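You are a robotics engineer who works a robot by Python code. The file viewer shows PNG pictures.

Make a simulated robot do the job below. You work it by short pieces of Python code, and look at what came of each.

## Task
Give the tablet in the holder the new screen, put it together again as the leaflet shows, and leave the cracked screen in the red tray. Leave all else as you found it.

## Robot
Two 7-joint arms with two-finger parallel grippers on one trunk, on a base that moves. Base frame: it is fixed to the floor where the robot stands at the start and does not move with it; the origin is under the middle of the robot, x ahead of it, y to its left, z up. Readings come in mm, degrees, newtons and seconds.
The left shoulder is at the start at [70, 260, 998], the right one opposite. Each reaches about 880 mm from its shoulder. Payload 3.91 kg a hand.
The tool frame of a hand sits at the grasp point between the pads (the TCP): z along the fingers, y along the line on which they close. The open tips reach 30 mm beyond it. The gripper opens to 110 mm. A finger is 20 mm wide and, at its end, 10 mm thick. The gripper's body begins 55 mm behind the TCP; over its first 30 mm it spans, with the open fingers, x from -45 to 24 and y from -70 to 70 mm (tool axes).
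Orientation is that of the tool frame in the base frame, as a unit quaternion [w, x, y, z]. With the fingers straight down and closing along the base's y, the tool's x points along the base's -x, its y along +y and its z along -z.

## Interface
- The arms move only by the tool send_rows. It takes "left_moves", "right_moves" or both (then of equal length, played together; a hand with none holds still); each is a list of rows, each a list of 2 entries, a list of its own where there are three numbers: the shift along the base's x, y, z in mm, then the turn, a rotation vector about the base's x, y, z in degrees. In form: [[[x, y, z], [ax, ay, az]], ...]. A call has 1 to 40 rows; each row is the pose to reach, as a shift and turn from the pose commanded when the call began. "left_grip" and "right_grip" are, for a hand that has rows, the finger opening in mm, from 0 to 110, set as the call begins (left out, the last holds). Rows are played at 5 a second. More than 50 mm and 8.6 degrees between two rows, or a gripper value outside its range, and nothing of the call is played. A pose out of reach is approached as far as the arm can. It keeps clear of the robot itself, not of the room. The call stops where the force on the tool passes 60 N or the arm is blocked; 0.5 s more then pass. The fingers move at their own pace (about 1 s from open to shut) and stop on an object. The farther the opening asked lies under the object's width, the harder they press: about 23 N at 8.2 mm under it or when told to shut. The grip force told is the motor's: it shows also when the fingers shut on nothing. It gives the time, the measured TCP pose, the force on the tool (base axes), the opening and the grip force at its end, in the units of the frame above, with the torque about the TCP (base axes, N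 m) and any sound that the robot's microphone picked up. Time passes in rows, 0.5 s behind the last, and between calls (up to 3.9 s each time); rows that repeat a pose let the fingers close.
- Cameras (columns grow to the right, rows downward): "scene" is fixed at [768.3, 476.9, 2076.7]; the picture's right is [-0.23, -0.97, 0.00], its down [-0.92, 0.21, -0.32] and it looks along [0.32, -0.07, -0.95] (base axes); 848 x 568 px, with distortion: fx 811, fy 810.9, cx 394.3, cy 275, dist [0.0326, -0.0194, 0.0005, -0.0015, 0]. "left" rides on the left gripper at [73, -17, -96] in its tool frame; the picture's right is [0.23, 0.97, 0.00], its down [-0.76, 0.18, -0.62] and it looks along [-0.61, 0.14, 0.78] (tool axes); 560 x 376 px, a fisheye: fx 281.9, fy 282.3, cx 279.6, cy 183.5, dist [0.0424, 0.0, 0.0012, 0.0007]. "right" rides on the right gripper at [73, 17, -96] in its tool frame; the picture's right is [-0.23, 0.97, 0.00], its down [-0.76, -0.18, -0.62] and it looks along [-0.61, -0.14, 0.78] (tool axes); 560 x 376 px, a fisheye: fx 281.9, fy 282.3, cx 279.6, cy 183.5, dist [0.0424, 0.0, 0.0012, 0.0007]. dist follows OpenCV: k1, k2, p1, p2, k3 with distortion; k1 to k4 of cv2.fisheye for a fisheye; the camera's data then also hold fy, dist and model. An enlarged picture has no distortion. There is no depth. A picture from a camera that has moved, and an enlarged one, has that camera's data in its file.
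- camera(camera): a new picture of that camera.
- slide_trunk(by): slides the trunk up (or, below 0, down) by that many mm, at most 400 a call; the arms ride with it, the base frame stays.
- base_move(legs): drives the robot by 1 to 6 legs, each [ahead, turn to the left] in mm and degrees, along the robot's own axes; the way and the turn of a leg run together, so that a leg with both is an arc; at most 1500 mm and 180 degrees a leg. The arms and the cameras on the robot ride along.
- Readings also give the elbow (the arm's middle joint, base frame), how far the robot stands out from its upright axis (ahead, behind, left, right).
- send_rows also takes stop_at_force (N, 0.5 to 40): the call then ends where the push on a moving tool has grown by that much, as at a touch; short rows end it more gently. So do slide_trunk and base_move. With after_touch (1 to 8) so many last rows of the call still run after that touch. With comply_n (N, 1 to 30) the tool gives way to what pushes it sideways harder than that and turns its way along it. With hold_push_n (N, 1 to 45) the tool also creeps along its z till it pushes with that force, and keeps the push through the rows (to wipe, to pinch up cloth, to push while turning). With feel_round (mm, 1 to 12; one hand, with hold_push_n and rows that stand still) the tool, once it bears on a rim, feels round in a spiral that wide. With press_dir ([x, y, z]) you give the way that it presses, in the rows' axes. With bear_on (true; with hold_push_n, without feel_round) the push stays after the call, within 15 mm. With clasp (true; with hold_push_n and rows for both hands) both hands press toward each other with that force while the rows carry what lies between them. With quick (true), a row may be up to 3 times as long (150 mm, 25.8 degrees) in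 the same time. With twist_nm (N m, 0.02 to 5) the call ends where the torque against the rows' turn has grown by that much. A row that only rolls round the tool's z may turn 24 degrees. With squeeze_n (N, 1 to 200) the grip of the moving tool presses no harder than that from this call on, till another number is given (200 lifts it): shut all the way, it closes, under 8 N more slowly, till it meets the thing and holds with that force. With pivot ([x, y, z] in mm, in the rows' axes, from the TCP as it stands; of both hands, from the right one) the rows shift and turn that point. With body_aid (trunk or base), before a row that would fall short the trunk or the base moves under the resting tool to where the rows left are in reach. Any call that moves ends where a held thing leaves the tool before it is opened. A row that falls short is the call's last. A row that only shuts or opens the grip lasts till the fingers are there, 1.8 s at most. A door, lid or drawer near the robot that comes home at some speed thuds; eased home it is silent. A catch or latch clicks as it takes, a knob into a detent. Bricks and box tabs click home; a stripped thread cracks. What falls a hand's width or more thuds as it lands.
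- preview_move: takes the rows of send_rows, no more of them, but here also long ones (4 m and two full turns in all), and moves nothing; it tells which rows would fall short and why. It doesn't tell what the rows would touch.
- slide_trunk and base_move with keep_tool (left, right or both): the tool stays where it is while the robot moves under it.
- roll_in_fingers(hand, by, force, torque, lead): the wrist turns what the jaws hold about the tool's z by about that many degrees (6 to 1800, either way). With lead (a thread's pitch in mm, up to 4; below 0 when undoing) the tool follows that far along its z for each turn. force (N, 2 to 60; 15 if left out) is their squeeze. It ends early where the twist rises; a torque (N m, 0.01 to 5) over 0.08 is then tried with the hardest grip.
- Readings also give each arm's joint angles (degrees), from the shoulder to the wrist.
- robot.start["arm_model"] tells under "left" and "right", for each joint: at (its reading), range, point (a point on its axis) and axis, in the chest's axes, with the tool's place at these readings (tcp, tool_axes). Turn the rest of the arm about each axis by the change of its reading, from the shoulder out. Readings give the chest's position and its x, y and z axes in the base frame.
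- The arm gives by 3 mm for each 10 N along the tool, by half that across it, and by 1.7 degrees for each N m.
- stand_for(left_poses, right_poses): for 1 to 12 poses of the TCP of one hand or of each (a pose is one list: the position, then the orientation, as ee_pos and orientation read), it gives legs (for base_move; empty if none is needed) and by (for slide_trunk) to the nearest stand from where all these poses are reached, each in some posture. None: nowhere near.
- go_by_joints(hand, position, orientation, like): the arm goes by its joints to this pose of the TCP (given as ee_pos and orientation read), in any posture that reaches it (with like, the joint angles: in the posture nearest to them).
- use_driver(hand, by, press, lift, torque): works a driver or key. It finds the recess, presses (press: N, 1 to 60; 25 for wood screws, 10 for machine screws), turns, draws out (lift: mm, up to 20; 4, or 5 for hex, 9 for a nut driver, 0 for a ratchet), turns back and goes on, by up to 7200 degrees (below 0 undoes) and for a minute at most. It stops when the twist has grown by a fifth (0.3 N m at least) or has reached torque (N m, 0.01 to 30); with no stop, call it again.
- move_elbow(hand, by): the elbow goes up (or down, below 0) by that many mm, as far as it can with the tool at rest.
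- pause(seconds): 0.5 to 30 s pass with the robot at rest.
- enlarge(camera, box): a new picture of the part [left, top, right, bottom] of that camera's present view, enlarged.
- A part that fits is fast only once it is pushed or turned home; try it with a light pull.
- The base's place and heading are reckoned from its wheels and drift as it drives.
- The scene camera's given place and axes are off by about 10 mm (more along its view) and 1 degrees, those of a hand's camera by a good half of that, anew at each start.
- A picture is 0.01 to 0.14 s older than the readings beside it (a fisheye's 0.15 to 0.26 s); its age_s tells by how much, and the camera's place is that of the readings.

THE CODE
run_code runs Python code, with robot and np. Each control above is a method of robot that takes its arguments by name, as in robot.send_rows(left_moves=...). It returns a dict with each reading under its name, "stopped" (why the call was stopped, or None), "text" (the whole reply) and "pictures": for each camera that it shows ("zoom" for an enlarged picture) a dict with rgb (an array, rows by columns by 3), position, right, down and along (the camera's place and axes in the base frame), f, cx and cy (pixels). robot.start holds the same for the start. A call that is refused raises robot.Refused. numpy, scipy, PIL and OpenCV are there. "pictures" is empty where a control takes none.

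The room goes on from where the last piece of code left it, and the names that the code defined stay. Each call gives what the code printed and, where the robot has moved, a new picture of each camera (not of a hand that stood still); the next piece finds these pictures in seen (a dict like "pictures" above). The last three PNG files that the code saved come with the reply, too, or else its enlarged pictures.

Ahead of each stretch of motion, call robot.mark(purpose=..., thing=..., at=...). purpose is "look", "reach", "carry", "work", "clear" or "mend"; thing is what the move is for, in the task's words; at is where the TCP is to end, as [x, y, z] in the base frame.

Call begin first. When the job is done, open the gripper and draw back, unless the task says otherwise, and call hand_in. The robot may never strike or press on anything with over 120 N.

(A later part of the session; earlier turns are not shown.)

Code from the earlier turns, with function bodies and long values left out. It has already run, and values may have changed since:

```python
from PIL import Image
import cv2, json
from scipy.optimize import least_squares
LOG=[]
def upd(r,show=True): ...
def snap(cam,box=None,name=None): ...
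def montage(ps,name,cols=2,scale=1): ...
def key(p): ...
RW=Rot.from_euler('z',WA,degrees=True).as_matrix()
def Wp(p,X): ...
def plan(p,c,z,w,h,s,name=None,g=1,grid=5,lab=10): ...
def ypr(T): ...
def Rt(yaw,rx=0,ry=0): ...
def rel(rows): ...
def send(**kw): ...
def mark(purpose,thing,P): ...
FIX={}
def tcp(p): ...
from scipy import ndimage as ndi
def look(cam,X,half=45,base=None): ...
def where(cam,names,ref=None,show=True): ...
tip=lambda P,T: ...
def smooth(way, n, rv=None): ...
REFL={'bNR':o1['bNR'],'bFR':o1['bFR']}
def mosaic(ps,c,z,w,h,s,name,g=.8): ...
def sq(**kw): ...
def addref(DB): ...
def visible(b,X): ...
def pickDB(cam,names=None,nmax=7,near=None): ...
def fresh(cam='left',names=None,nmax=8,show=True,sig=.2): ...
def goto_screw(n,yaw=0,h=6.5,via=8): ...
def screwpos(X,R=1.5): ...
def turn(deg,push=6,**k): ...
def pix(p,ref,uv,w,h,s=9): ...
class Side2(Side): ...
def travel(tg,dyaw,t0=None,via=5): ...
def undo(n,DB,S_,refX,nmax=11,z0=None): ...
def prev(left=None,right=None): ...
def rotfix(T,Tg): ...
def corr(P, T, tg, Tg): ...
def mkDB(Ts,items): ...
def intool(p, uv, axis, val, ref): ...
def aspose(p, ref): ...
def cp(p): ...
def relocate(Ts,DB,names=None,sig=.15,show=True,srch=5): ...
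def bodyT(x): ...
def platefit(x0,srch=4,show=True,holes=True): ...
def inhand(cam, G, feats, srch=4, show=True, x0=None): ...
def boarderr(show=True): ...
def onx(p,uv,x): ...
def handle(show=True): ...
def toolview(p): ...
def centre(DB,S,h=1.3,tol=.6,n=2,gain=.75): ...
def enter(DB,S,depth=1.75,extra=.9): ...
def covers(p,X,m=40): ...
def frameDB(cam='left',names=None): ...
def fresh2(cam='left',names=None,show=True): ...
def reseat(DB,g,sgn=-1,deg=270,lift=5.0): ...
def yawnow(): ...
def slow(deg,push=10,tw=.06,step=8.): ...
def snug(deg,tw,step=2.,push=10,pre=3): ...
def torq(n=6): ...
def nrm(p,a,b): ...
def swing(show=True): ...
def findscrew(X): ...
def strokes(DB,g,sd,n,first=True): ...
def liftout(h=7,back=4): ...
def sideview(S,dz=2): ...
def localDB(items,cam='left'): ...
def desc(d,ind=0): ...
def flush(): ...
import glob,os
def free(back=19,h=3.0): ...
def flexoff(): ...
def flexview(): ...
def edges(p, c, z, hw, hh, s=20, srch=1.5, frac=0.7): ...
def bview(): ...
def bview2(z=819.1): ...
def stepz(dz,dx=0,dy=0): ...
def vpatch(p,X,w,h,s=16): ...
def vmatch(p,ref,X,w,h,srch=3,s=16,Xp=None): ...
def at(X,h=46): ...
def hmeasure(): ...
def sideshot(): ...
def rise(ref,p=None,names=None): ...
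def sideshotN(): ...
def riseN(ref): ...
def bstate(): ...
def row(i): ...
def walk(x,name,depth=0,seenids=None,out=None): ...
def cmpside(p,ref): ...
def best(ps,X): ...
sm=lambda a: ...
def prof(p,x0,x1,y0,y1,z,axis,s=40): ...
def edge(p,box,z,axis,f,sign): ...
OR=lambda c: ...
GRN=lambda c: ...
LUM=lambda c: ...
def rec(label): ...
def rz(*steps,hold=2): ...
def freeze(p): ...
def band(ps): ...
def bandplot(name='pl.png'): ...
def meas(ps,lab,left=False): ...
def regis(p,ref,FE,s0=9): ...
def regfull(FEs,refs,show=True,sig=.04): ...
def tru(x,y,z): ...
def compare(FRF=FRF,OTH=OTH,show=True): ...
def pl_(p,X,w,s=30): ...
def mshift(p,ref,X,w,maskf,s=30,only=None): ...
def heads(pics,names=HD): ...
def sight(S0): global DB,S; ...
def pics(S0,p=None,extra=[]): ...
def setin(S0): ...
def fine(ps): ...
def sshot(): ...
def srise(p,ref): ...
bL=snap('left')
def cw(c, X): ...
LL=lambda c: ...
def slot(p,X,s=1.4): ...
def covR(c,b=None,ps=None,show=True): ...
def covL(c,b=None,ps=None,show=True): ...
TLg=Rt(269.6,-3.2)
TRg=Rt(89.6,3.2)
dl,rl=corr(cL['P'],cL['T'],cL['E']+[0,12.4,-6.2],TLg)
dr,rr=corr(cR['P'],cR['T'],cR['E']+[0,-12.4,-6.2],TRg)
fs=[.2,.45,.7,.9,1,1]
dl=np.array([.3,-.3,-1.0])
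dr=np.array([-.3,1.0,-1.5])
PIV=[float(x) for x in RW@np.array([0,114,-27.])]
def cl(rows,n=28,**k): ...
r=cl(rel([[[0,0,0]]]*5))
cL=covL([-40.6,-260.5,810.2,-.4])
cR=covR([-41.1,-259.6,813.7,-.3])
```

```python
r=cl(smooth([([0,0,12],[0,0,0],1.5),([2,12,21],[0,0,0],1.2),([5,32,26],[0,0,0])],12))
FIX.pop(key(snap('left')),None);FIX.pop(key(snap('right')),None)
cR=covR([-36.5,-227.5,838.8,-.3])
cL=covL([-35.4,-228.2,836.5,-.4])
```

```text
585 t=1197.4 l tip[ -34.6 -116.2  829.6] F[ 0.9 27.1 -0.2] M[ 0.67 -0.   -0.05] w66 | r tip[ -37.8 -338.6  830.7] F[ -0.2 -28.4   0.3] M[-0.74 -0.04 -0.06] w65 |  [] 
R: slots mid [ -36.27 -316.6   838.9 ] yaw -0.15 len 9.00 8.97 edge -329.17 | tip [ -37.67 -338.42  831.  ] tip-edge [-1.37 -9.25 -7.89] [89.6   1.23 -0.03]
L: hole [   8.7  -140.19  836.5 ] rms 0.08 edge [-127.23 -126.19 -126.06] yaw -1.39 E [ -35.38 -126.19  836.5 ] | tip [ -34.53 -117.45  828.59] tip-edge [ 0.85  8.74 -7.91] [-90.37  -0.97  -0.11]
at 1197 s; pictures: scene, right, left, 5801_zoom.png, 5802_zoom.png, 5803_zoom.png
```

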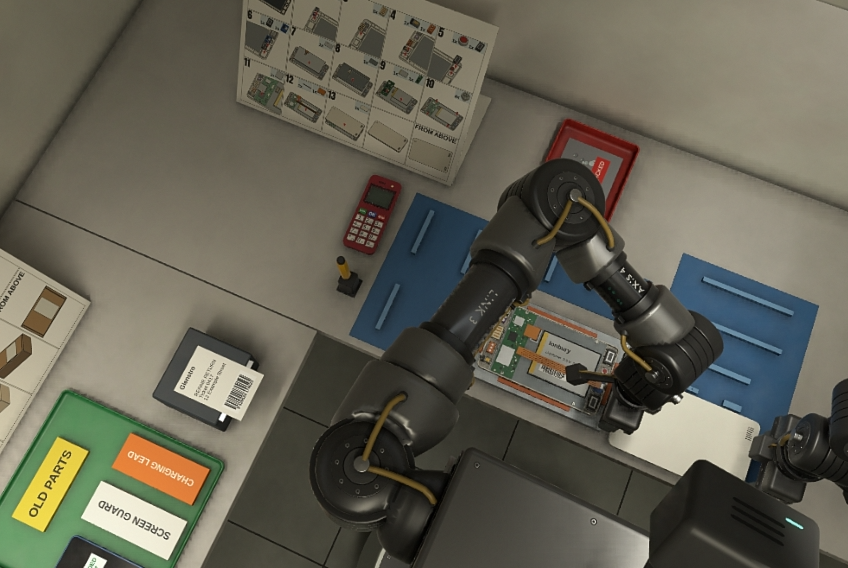

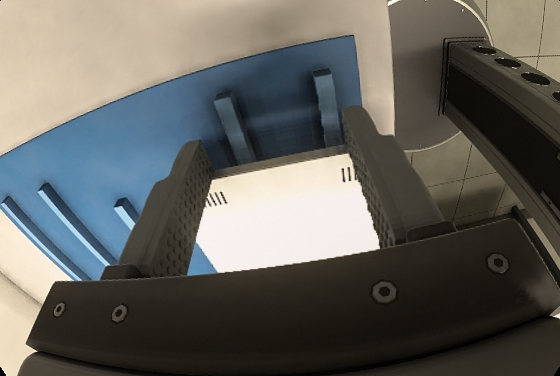

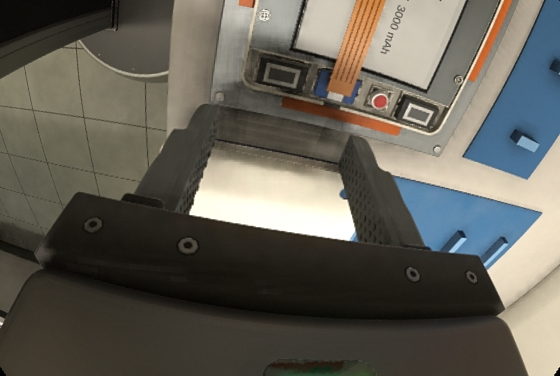

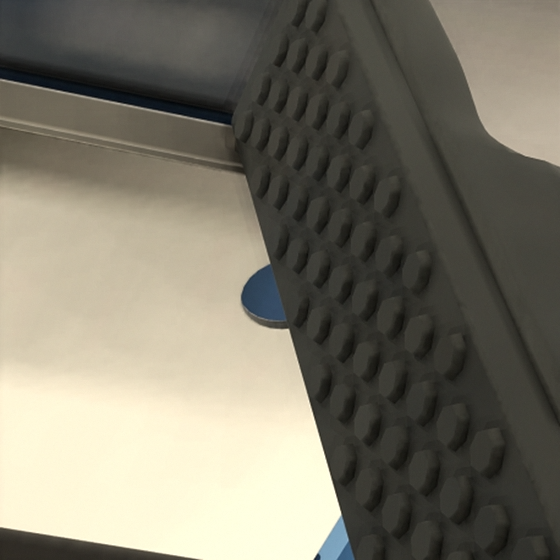

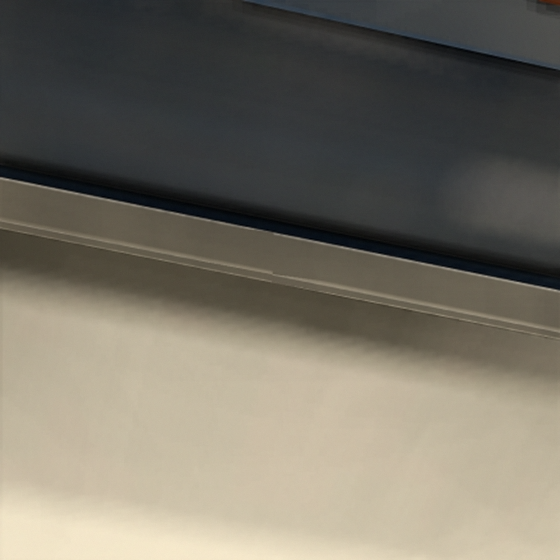

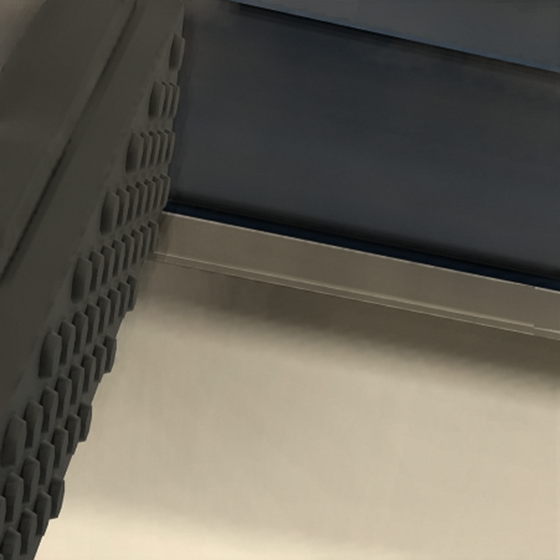

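```python
r=cl(smooth([([33,212,0],[0,0,0]),([35.3,226.5,-2],[0,0,0],1.3),([35.3,227.5,-6.5],[0,0,0],2)],38))
FIX.pop(key(snap('left')),None);FIX.pop(key(snap('right')),None)
PL_,TL_,oL=where('left',['bNL','bFL']);PR_,TR_,oR=where('right',['bNR','bFR'])
zc=tip(PR_,TR_)[2]+7.9
cR=covR([tip(PR_,TR_)[0]+1.4,tip(PR_,TR_)[1]+9.3+101.5,zc,-.3])
cL=covL([tip(PL_,TL_)[0]-1.3,tip(PL_,TL_)[1]-9.8-101.5,tip(PL_,TL_)[2]+7.5,-.4])
montage([oL['bNL'],cL['ps'][1],oL['bFL'],oR['bFR'],cR['ps'][2],oR['bNR']],'a.png',3)
```

```text
586 t=1205.6 l tip[  1.3 110.1 823.5] F[ 2.  29.  -0.3] M[0.69 0.04 0.09] w66 | r tip[  -2.  -111.5  823.3] F[ -1.6 -28.    0. ] M[-0.73 -0.03  0.11] w65 |  [] 
left TCP [  0.16 110.99 853.04] ypr [-89.93  -0.98  -0.02] tip [  0.17 110.47 823.04] corr [-0.    0.05  0.11 -0.19 -0.03  0.16] res [0.07 0.07]
  ncc {'bNL': np.float64(0.99), 'bFL': np.float64(0.98)}
right TCP [  -1.3  -112.04  852.03] ypr [89.99  1.08 -0.08] tip [  -1.26 -111.47  822.04] corr [-0.01 -0.02  0.07 -0.71 -0.03 -2.79] res [0.05 0.04]
  ncc {'bNR': np.float64(0.99), 'bFR': np.float64(0.98)}
R: slots mid [ -0.02 -89.62 829.97] yaw 0.40 len 9.04 8.98 edge -102.44 | tip [  -1.26 -111.47  822.04] tip-edge [-1.32 -9.03 -7.93] [89.99  1.08 -0.08]
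L: hole [ 43.56  88.76 830.54] rms 0.20 edge [101.54 100.48 100.31] yaw 1.46 E [ -1.17 100.48 830.54] | tip [  0.17 110.47 823.04] tip-edge [ 1.34  9.99 -7.5 ] [-89.93  -0.98  -0.02]
at 1206 s; pictures: scene, right, left, a.png
```

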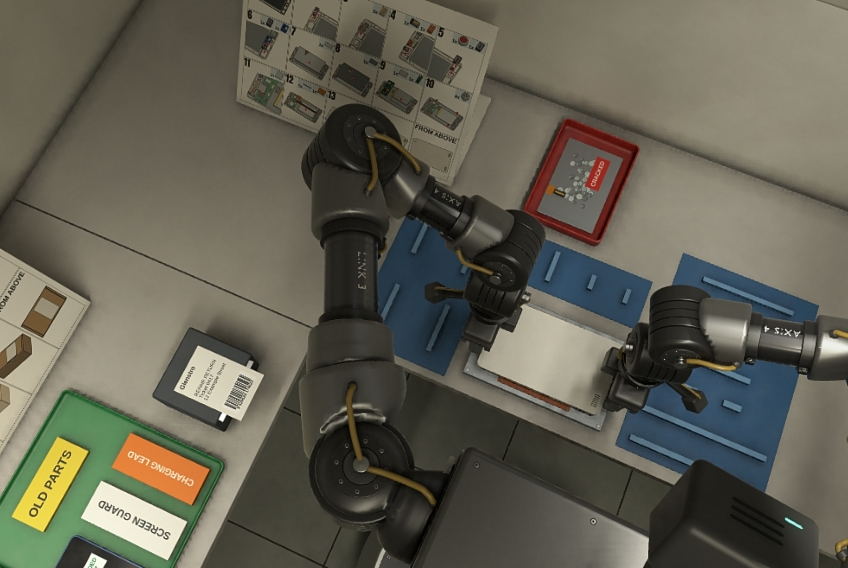

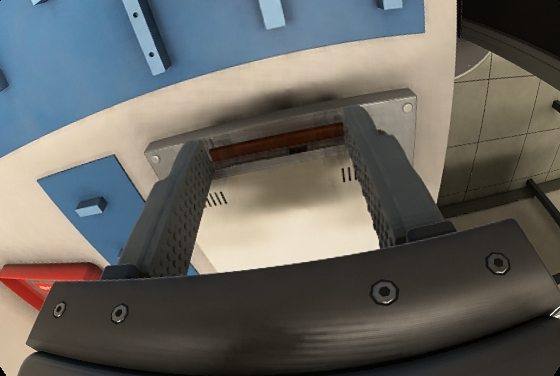

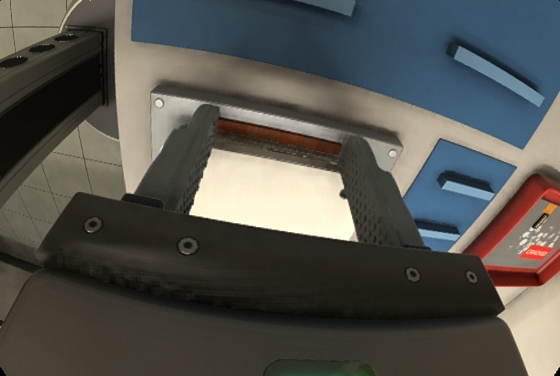

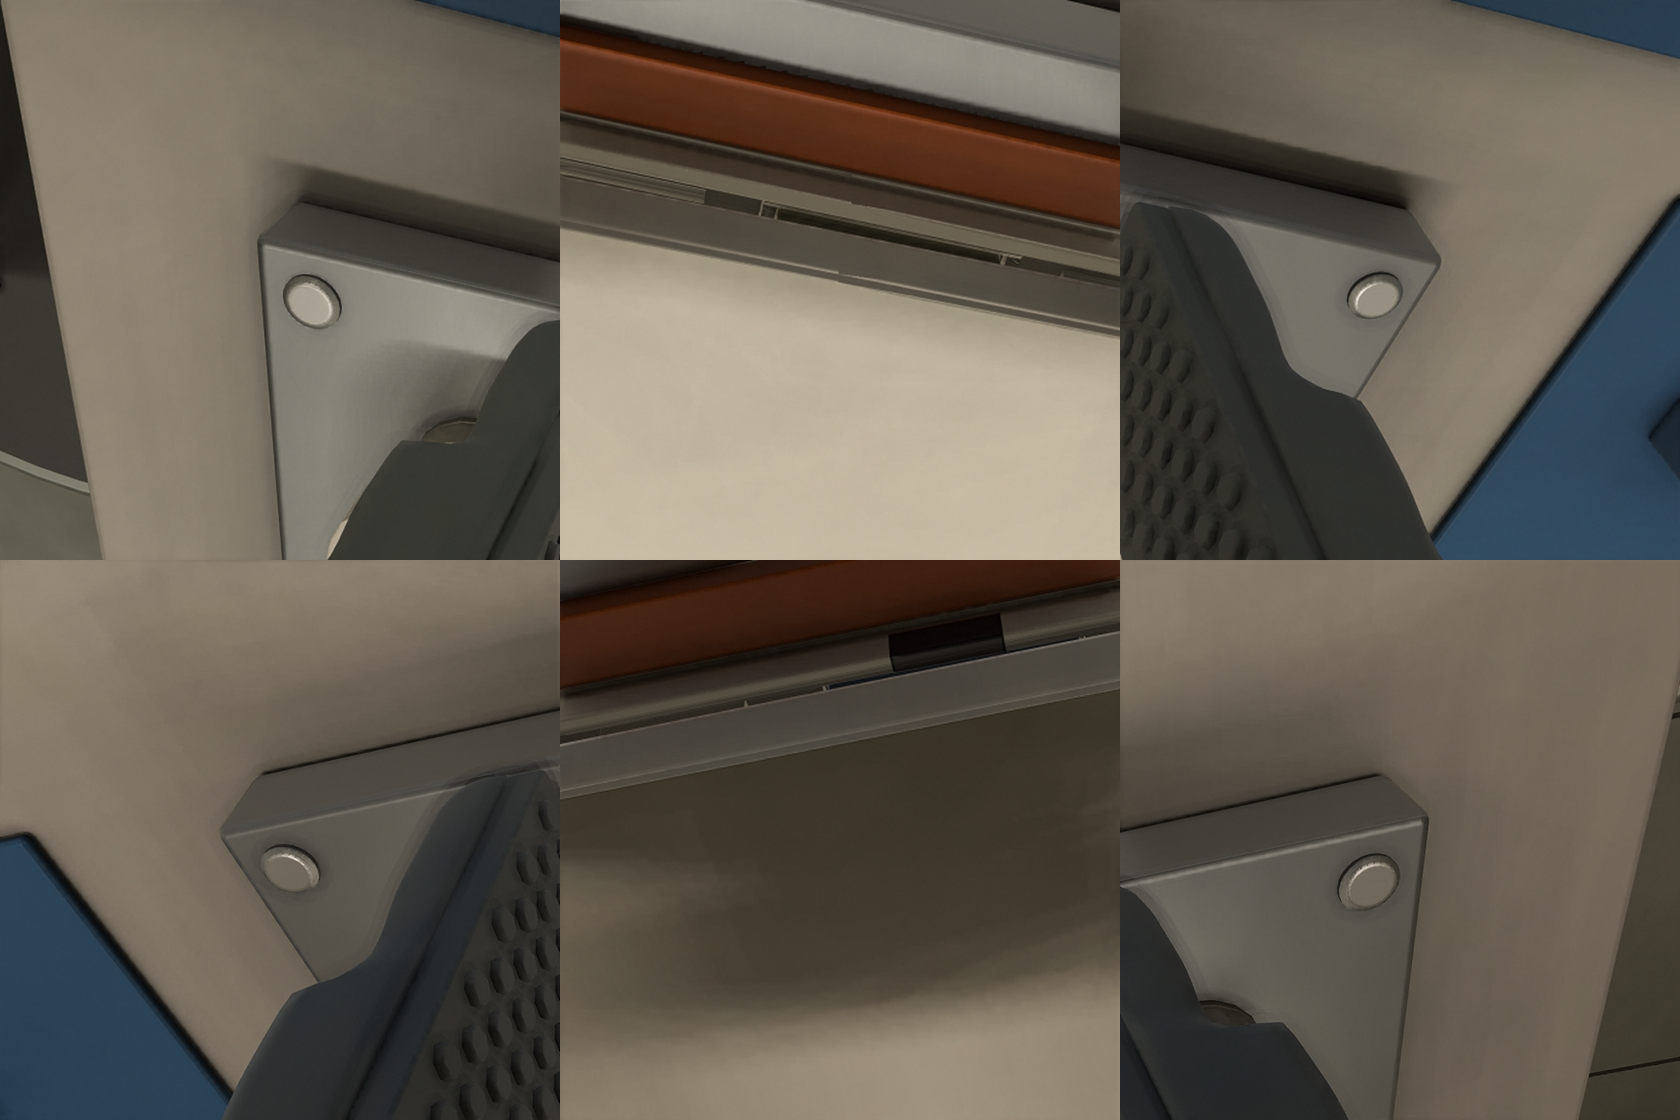

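```python
zl=tip(PL_,TL_)[2]+7.5
pl=look('left',np.array([0,101,822.]),30,oL['base']);pr=look('right',np.array([-6,-101,822.]),30,oR['base'])
ims=[plan(pl,[0,102],zl,14,14,40,None,.7,1,2),plan(pl,[0,100],817,14,14,40,None,.7,1,2),plan(cL['ps'][0],[44,88.5],zl,14,14,40,None,.7,1,2),
     plan(pr,[-6,-104],zc,14,14,40,None,.6,1,2),plan(pr,[-10,-100],817,14,14,40,None,.6,1,2),plan(pr,[-6,-102],zc-7.3,14,14,40,None,.6,1,2)]
montage(ims,'a.png',3)
```

```text
at 1206 s; pictures: a.png
```

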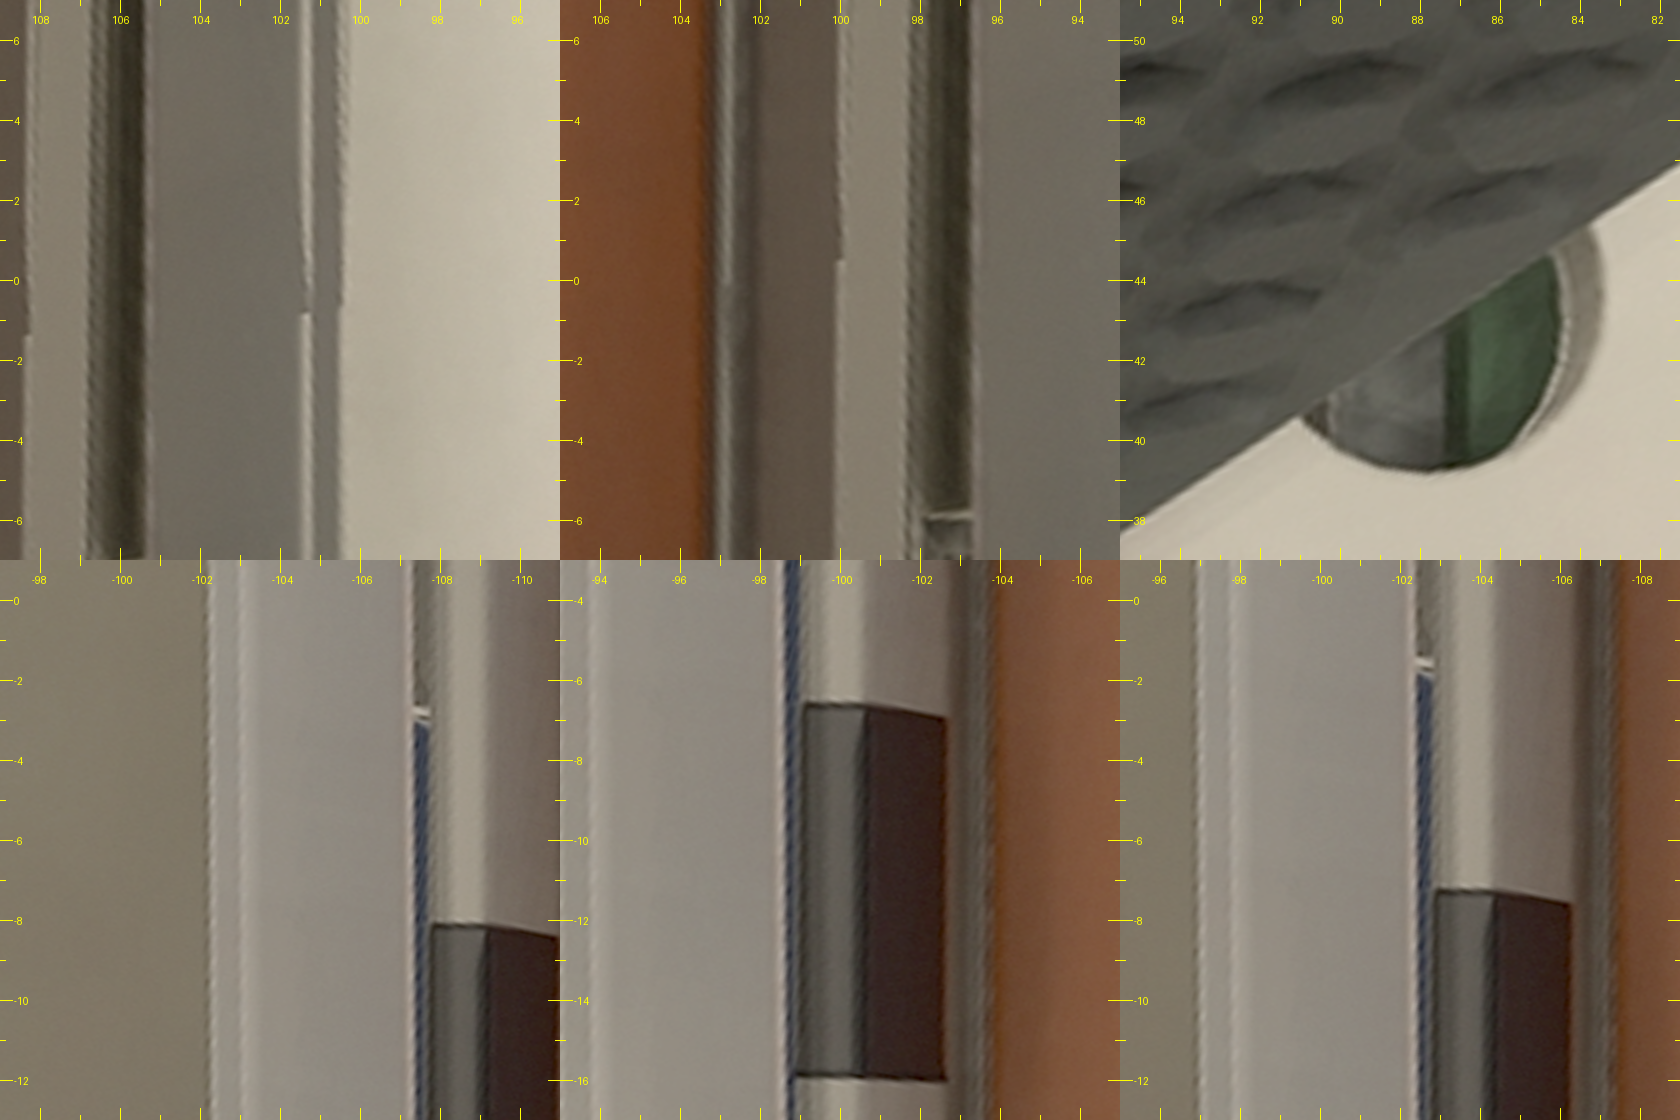

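```python
def seamL(p,X,z,half=2.5):
    # x of the small step in a rim line near X
    xs=np.arange(X[0]-half,X[0]+half,.025)
    t,cc=prof(p,X[0]-half,X[0]+half,X[1]-.18,X[1]+.18,z,'x');v=LUM(cc);g=np.abs(np.gradient(ndi.gaussian_filter1d(v,3)));return t[g[6:-6].argmax()+6]
def meas(name='a.png'):
    FIX.pop(key(snap('left')),None);FIX.pop(key(snap('right')),None)
    PL_,TL_,oL=where('left',['bNL','bFL'],show=False);PR_,TR_,oR=where('right',['bNR','bFR'],show=False)
    tl_,tr_=tip(PL_,TL_),tip(PR_,TR_);print('tips',tl_.round(2),ypr(TL_),tr_.round(2),ypr(TR_))
    cR=covR([tr_[0]+1.3,tr_[1]+9.2+101.5,tr_[2]+7.9,-.1],oR['base']);zc=cR['M'][2];zl=tl_[2]+7.5
    pl=look('left',np.array([0,101,zl-5]),30,oL['base']);pr=look('right',np.array([-6,-101,zc-5]),30,oR['base']);ph=look('left',np.array([41,89,zl]),30,oL['base'])
    ims=[plan(pl,[0,103],zl,14,14,40,None,.7,1,2),plan(pl,[0,100],817,14,14,40,None,.7,1,2),plan(ph,[44,88.5],zl,14,14,40,None,.7,1,2),
     plan(pr,[-6,-104],zc,14,14,40,None,.6,1,2),plan(pr,[-11,-100],817,14,14,40,None,.6,1,2),plan(pr,[-6,-102],zc-7.3,14,14,40,None,.6,1,2)]
    montage(ims,name,3);print('zl %.2f zr %.2f'%(zl,zc))
    return dict(L=oL,R=oR,cR=cR,pl=pl,pr=pr,ph=ph,zl=zl,zc=zc,tl=tl_,tr=tr_)
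d=np.array([0,.55,-3.8]);a=np.array([-.1,0,-.6])
r=cl(rel([[d*f,a*min(1,f*1.5)] for f in (.2,.45,.7,.9,1,1)]))
M1=meas()
```

```text
587 t=1206.9 l tip[  0.8 112.1 819.9] F[ 1.8 27.7  0.4] M[ 0.72 -0.09  0.22] w66 | r tip[  -3.8 -110.4  819.4] F[ -2.3 -29.   -0.3] M[-0.74  0.06  0.07] w65 |  [] 
tips [  1.3  110.88 819.14] [-90.48  -1.15   0.06] [  -2.2  -111.06  818.52] [89.56  1.14 -0.05]
R: slots mid [ -0.79 -89.23 826.45] yaw -0.11 len 9.04 8.97 edge -102.04 | tip [  -2.2  -111.06  818.52] tip-edge [-1.38 -9.02 -7.92] [89.56  1.14 -0.05]
zl 826.64 zr 826.45
at 1207 s; pictures: scene, right, left, a.png
```

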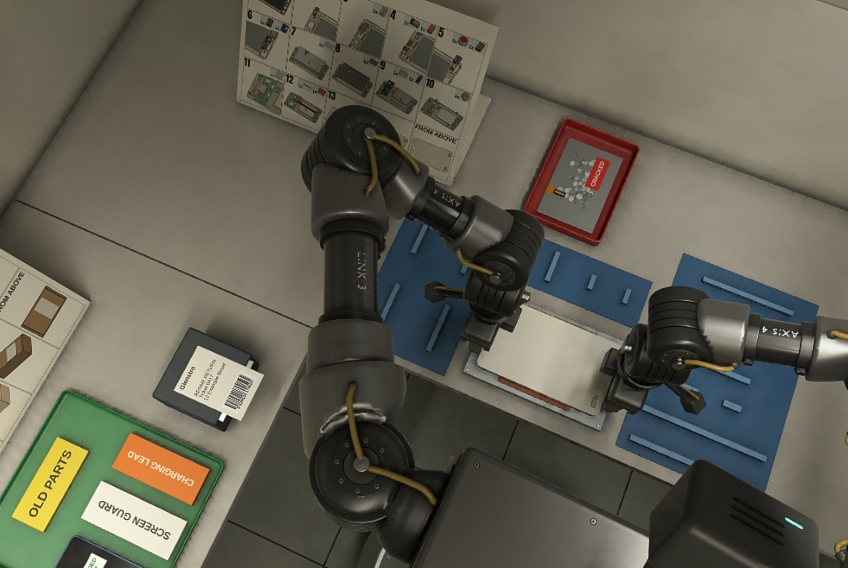

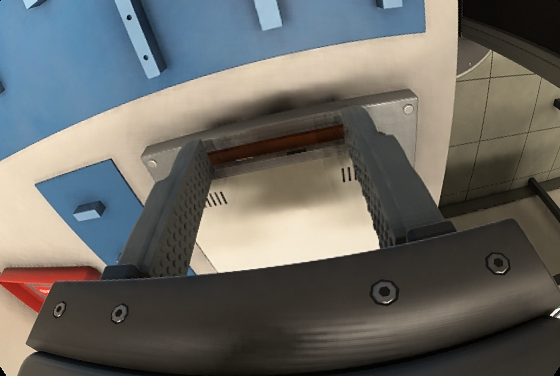

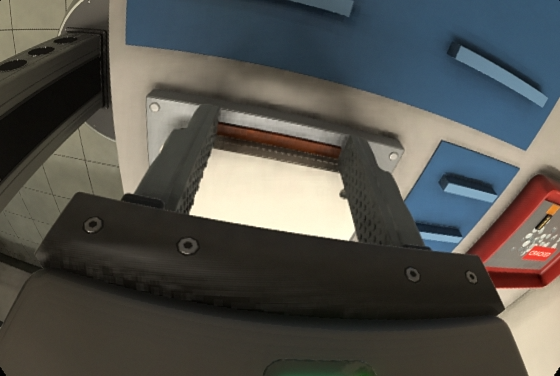

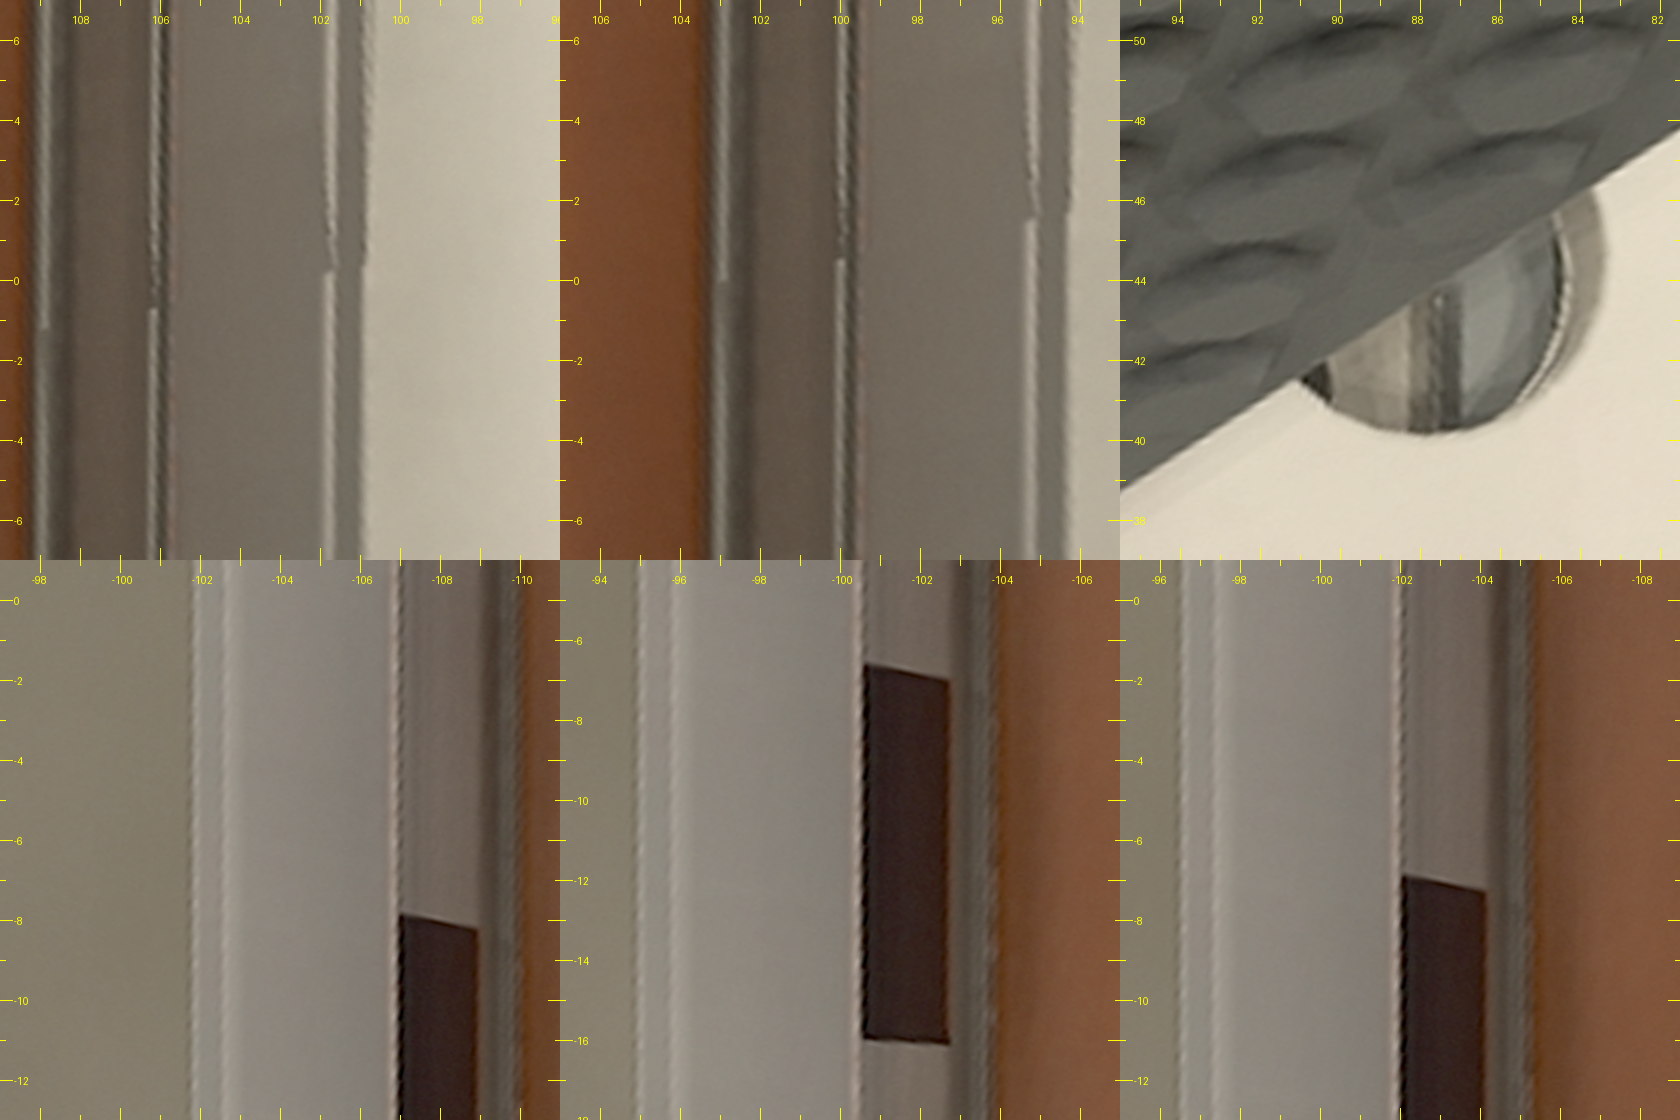

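```python
d=np.array([-.03,.12,-4.0]);a=np.array([-.05,0,-.1])
r=cl(rel([[d*[1,1,f],a] for f in (.15,.3,.45,.6,.75,.88,1,1)]))
M2=meas()
```

```text
588 t=1208.7 l tip[  0.9 112.  816.7] F[ 2.5 28.5 -0.8] M[ 0.72 -0.12  0.13] w66 | r tip[  -5.4 -110.4  815.2] F[ -2.5 -28.2  -0.9] M[-0.72  0.1   0.14] w65 |  [] 
tips [  1.74 111.03 815.12] [-90.71  -0.98   0.03] [  -3.07 -110.77  814.16] [89.18  1.14 -0.01]
R: slots mid [ -1.54 -88.96 822.12] yaw -0.60 len 9.03 9.00 edge -102.59 | tip [  -3.07 -110.77  814.16] tip-edge [-1.4  -8.17 -7.96] [89.18  1.14 -0.01]
zl 822.62 zr 822.12
at 1209 s; pictures: scene, right, left, a.png
```

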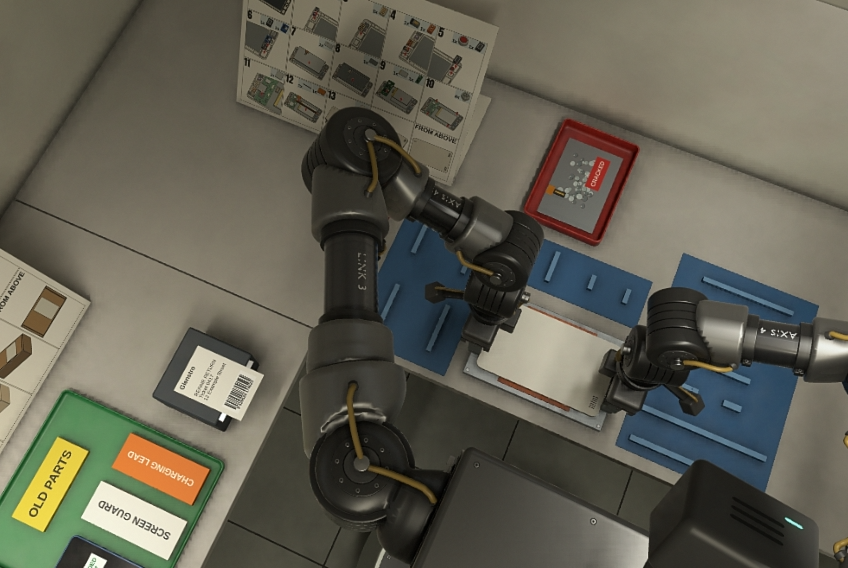

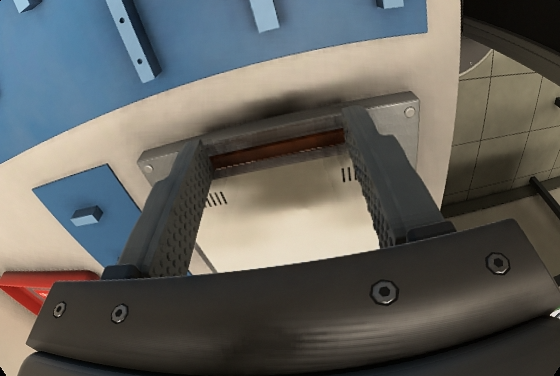

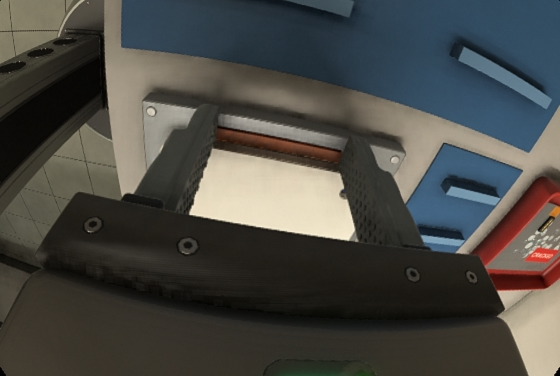

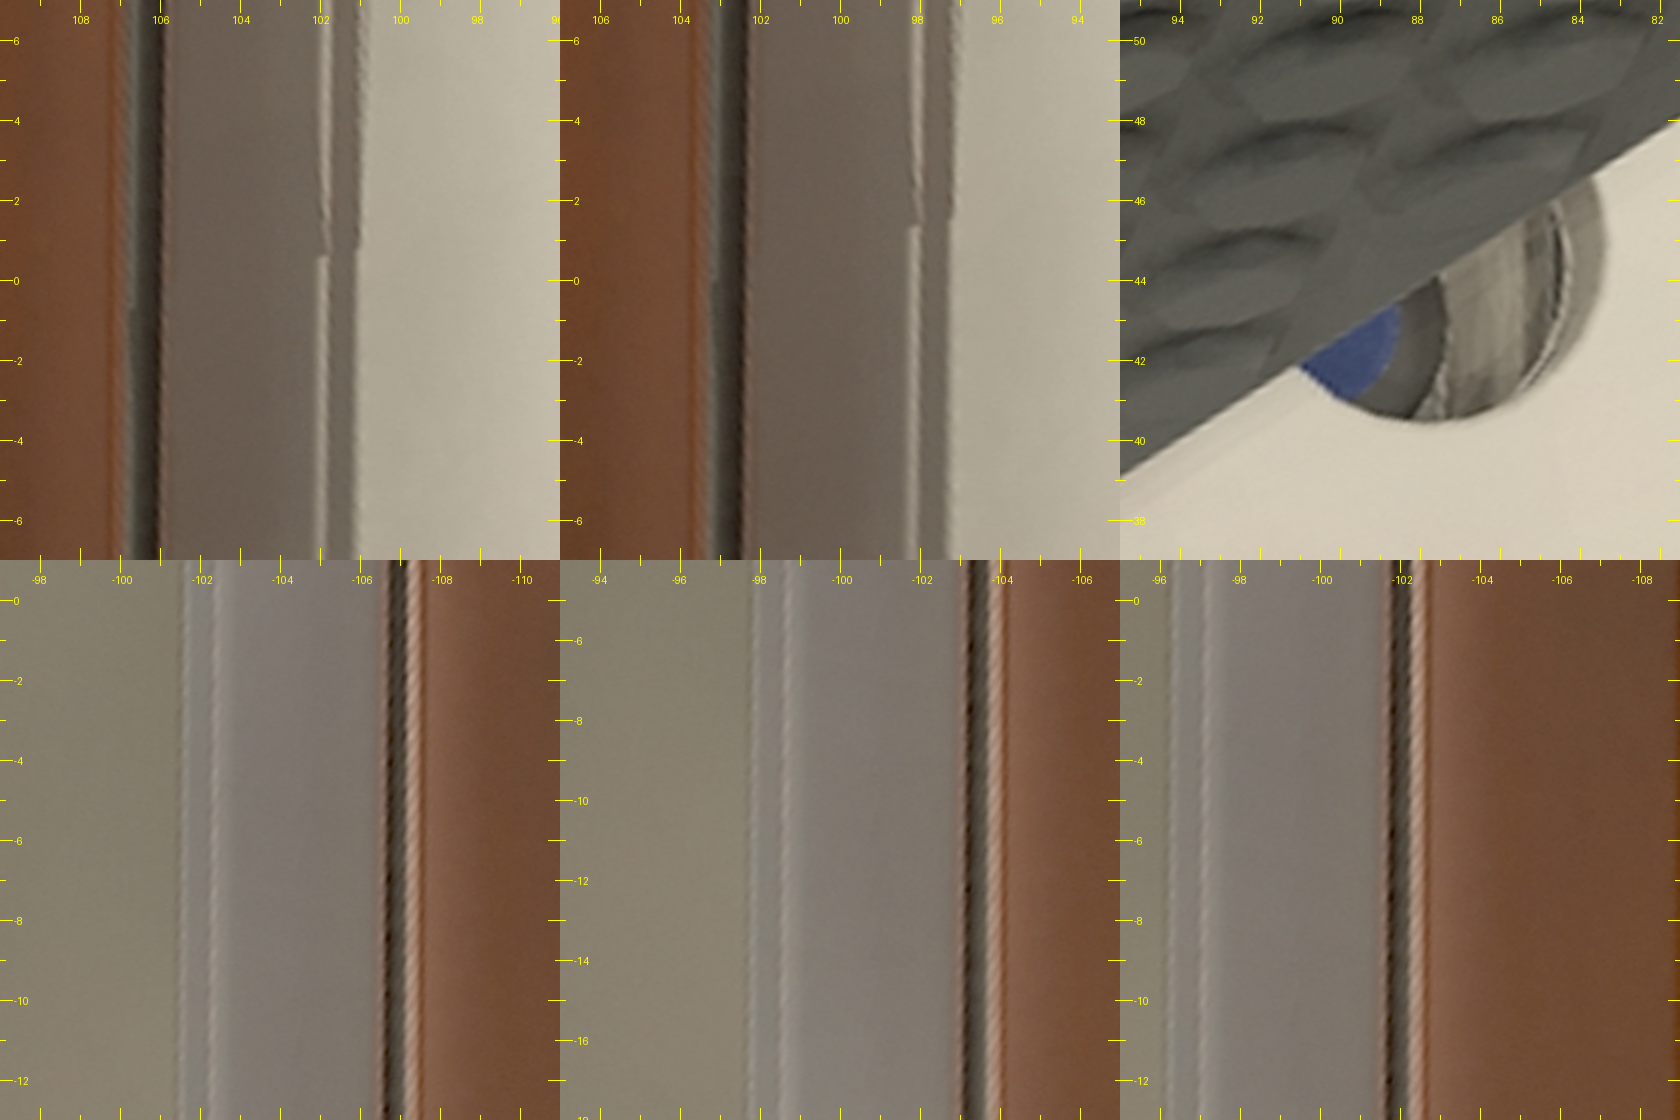

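```python
mark('work','cover',[0,91,853])
seq=[(1.5,-.4),(3.5,-.6),(6,-.6),(8.5,0),(10,2),(10,7),(8,13),(2,16),(-7,16),(-14,15),(-16.5,14),(-16.5,14)]
r=send(left_moves=rel([[[0,o_,z_]] for o_,z_ in seq]),right_moves=rel([[[0,-o_,z_+.6*min(1,max(z_,0)/5)]] for o_,z_ in seq]))
FIX.pop(key(snap('left')),None);FIX.pop(key(snap('right')),None)
PL_,TL_,oL=where('left',['bNL','bFL']);PR_,TR_,oR=where('right',['bNR','bFR'])
cR=covR([-.4,-.4,822,-.6],oR['base']);cL=covL([-.4,-.4,822,-.6],oL['base'])
montage([oL['bNL'],cL['ps'][1],oL['bFL'],oR['bFR'],cR['ps'][2],oR['bNR']],'a.png',3)
```

```text
t 1211.5 stopped: None ["left joints allow a turn about the tool's z of: [260.0, -80.0]", "right joints allow a turn about the tool's z of: [70.0, -290.0]", 'heard: snap']
left P [  1.13  84.52 860.9 ] ypr [-90.98  -3.12   0.19] F [-0.19 -0.76 -0.4 ] M [ 0.01 -0.01 -0.03] w 66.3 gf 0.1 q [87, 30, -113, 125, -68, -16, 93]
right P [ -4.06 -84.04 862.4 ] ypr [89.27  3.08 -0.03] F [ 0.55  0.78 -0.8 ] M [-0.01 -0.02  0.02] w 65.2 gf 0.1 q [86, -4, -109, 103, -69, -9, 106]
left TCP [  0.76  83.93 860.12] ypr [-91.02  -3.1    0.09] tip [  0.71  82.31 830.16] corr [-0.01  0.02  0.07 -0.37 -0.59  1.24] res [0.05 0.04]
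  ncc {'bNL': np.float64(0.93), 'bFL': np.float64(0.92)}
right TCP [ -3.4  -84.03 861.03] ypr [89.22  3.1  -0.17] tip [ -3.31 -82.4  831.08] corr [-0.01 -0.03  0.11  0.24 -0.8  -2.  ] res [0.07 0.06]
  ncc {'bNR': np.float64(0.84), 'bFR': np.float64(0.87)}
R: slots mid [ -1.37 -89.25 821.53] yaw -0.66 len 8.98 8.96 edge -101.89 | tip [ -3.31 -82.4  831.08] tip-edge [-1.8  19.48  9.55] [89.22  3.1  -0.17]
L: hole [ 44.19  86.9  822.  ] rms 0.46 edge [101.75 102.01 102.27] yaw -0.62 E [ -0.07 102.01 822.  ] | tip [  0.71  82.31 830.16] tip-edge [  0.77 -19.71   8.16] [-91.02  -3.1    0.09]
at 1212 s; pictures: scene, right, left, a.png
```

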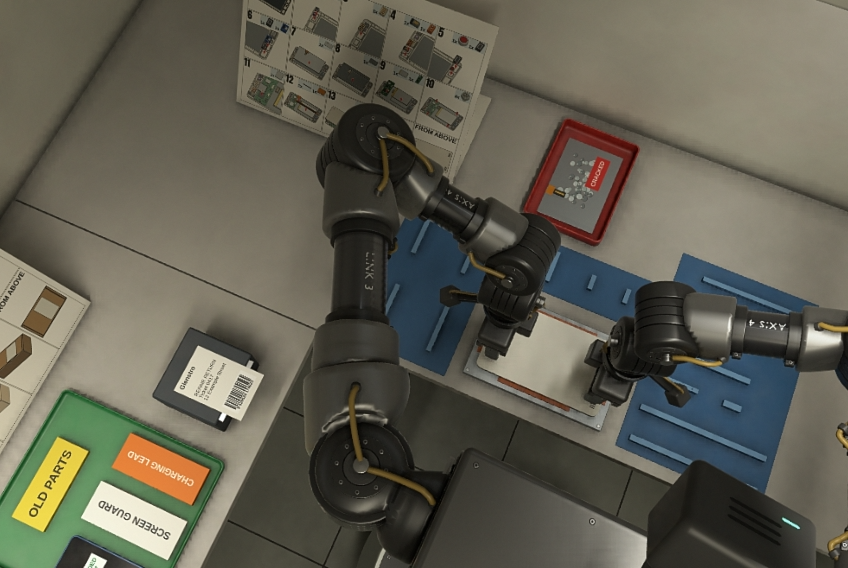

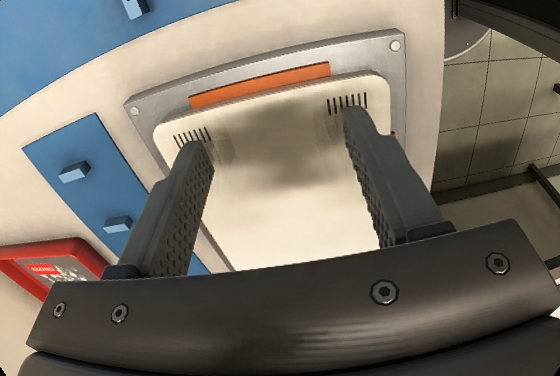

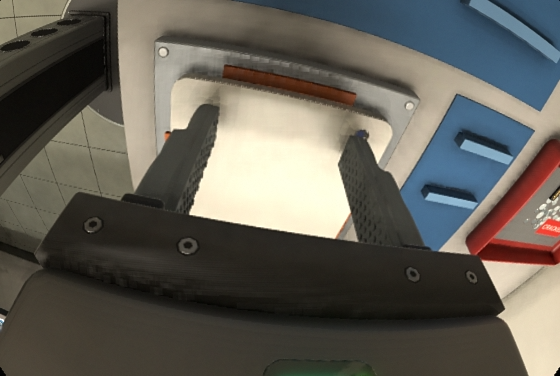

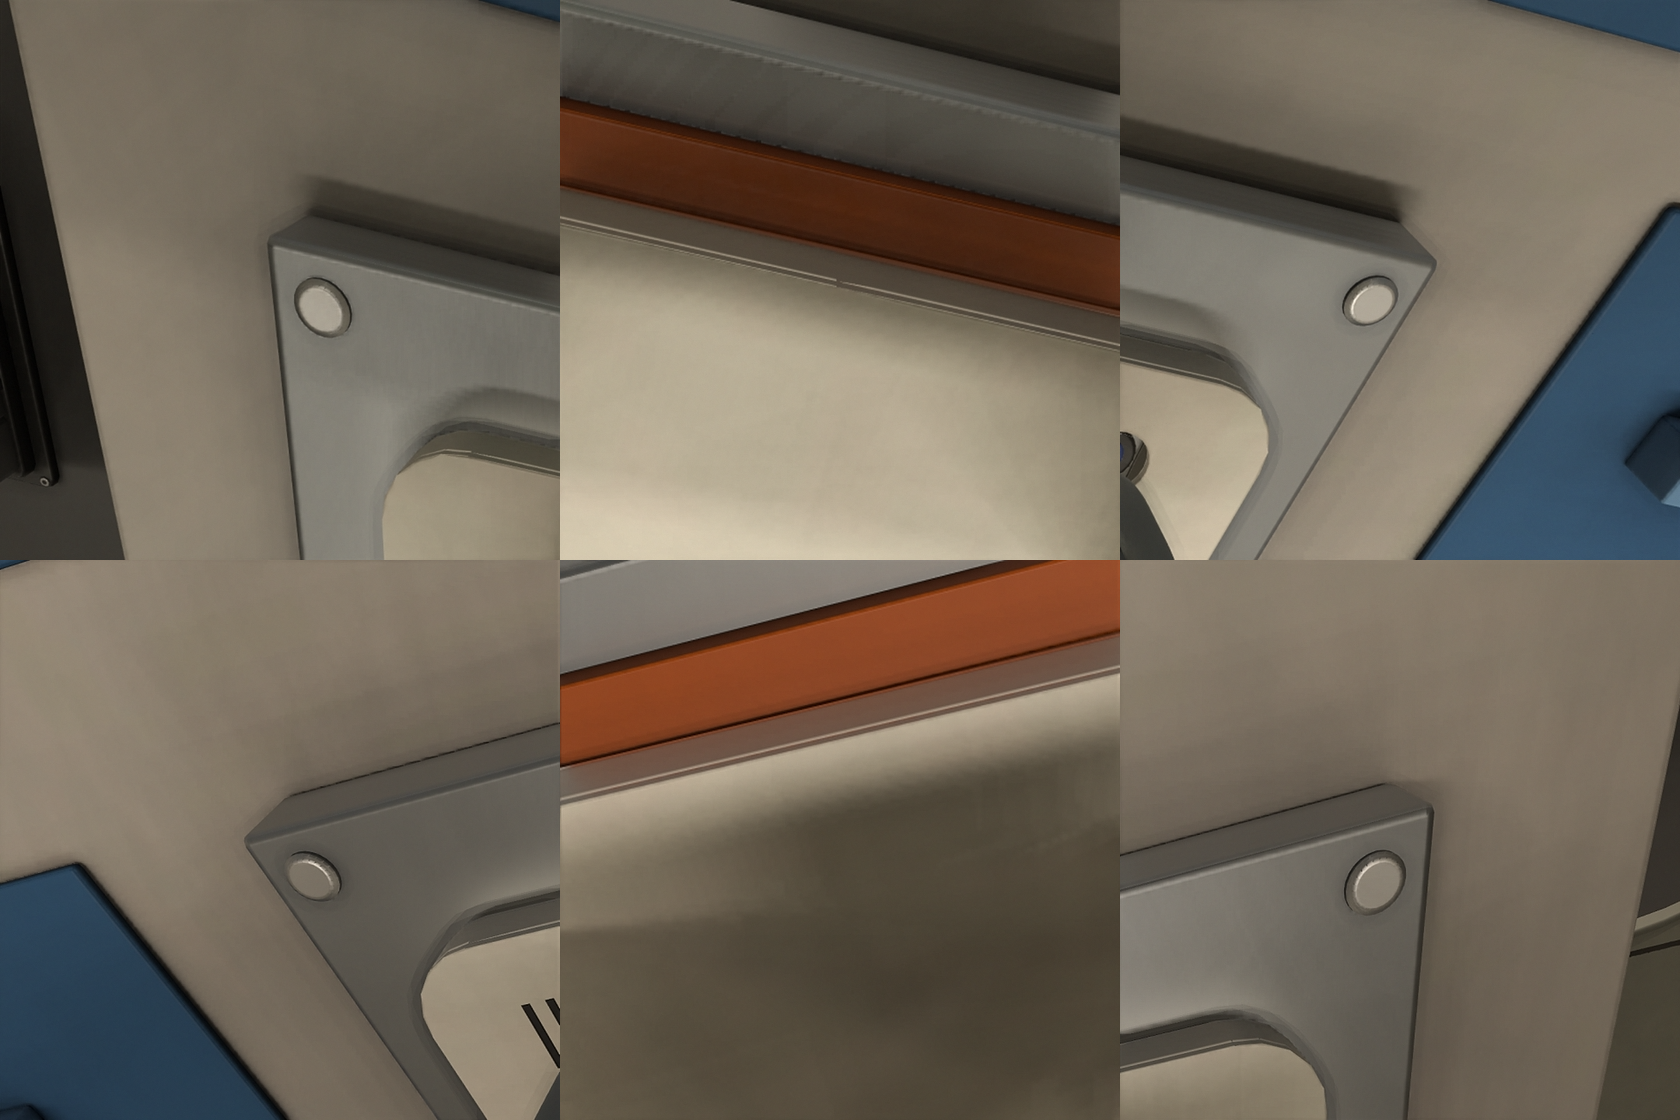

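```python
for i,r_ in enumerate(LOG):
    h=[l for l in r_['text'].split('\n') if 'heard' in l]
    if h: print(i,r_.get('clock'),h)
print(LOG[-1]['text'])
bL=oL['base'];bR=oR['base']
tl=[look('left',np.array([x,y,820.]),45,bL) for x,y in ((-50,90),(0,98),(50,90))]
tr=[look('right',np.array([x,y,820.]),45,bR) for x,y in ((-50,-90),(0,-98),(50,-90))]
mosaic(tl,[0,92],821.46,40,140,10,'a.png',.8);mosaic(tr,[0,-92],821.46,40,140,10,'b.png',.8)
montage([np.array(Image.open('a.png')),np.array(Image.open('b.png'))],'a.png',2);os.remove('b.png')
```

```text
11 34.1 ['heard: pop']
24 64.0 ['heard: pop']
28 70.8 ['heard: pop']
439 961.7 ['heard: snap']
454 988.4 ['heard: snap']
455 990.0 ['heard: pop']
462 1005.1 ['heard: snap']
463 1007.0 ['heard: pop']
465 1009.8 ['heard: snap']
479 1022.4 ['heard: pop']
522 1081.3 ['heard: snap']
523 1084.1 ['heard: pop']
525 1086.5 ['heard: snap']
530 1092.6 ['heard: pop']
549 1128.0 ['heard: snap']
550 1130.5 ['heard: pop']
551 1132.2 ['heard: snap']
556 1144.1 ['heard: pop']
561 1155.5 ['heard: snap']
562 1156.6 ['heard: pop']
574 1178.1 ['heard: snap']
589 1211.5 ['heard: snap']
clock: 1211.5
left_ee_pos: [1056.9, 262.4, 860.9]
left_orientation: [0.011, 0.896, 0.443, -0.025]
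left_ft_force: [-0.6, -0.5, -0.4]
left_ft_torque: [0.0, -0.01, -0.03]
left_grip_width: 66.3
left_gripper_force: 0.1
left_joint angles: [86.7, 30.4, -113.1, 125.3, -67.8, -16.5, 92.7]
left_elbow: [1220.2, 427.5, 1205.4]
right_ee_pos: [952.7, 129.8, 862.4]
right_orientation: [0.024, -0.445, 0.895, 0.012]
right_ft_force: [0.9, 0.3, -0.8]
right_ft_torque: [-0.02, -0.01, 0.02]
right_grip_width: 65.2
right_gripper_force: 0.1
right_joint angles: [86.3, -4.4, -109.4, 103.4, -69.2, -8.9, 105.7]
right_elbow: [856.2, -83.0, 1203.7]
left joints allow a turn about the tool's z of: [260.0, -80.0]
right joints allow a turn about the tool's z of: [70.0, -290.0]
trunk travel left (down, up): [-752.0, 188.0]
robot x, y, heading: [632.8, 350.9, -38.3]
stands out: [508.0, 284.0, 502.0, 323.0]
chest position: [634.4, 349.5, 1238.7]
chest axes: [[0.7843, -0.6204, -0.0002], [0.6204, 0.7843, -0.0003], [0.0003, 0.0001, 1.0]]
heard: snap
at 1212 s; pictures: a.png
```

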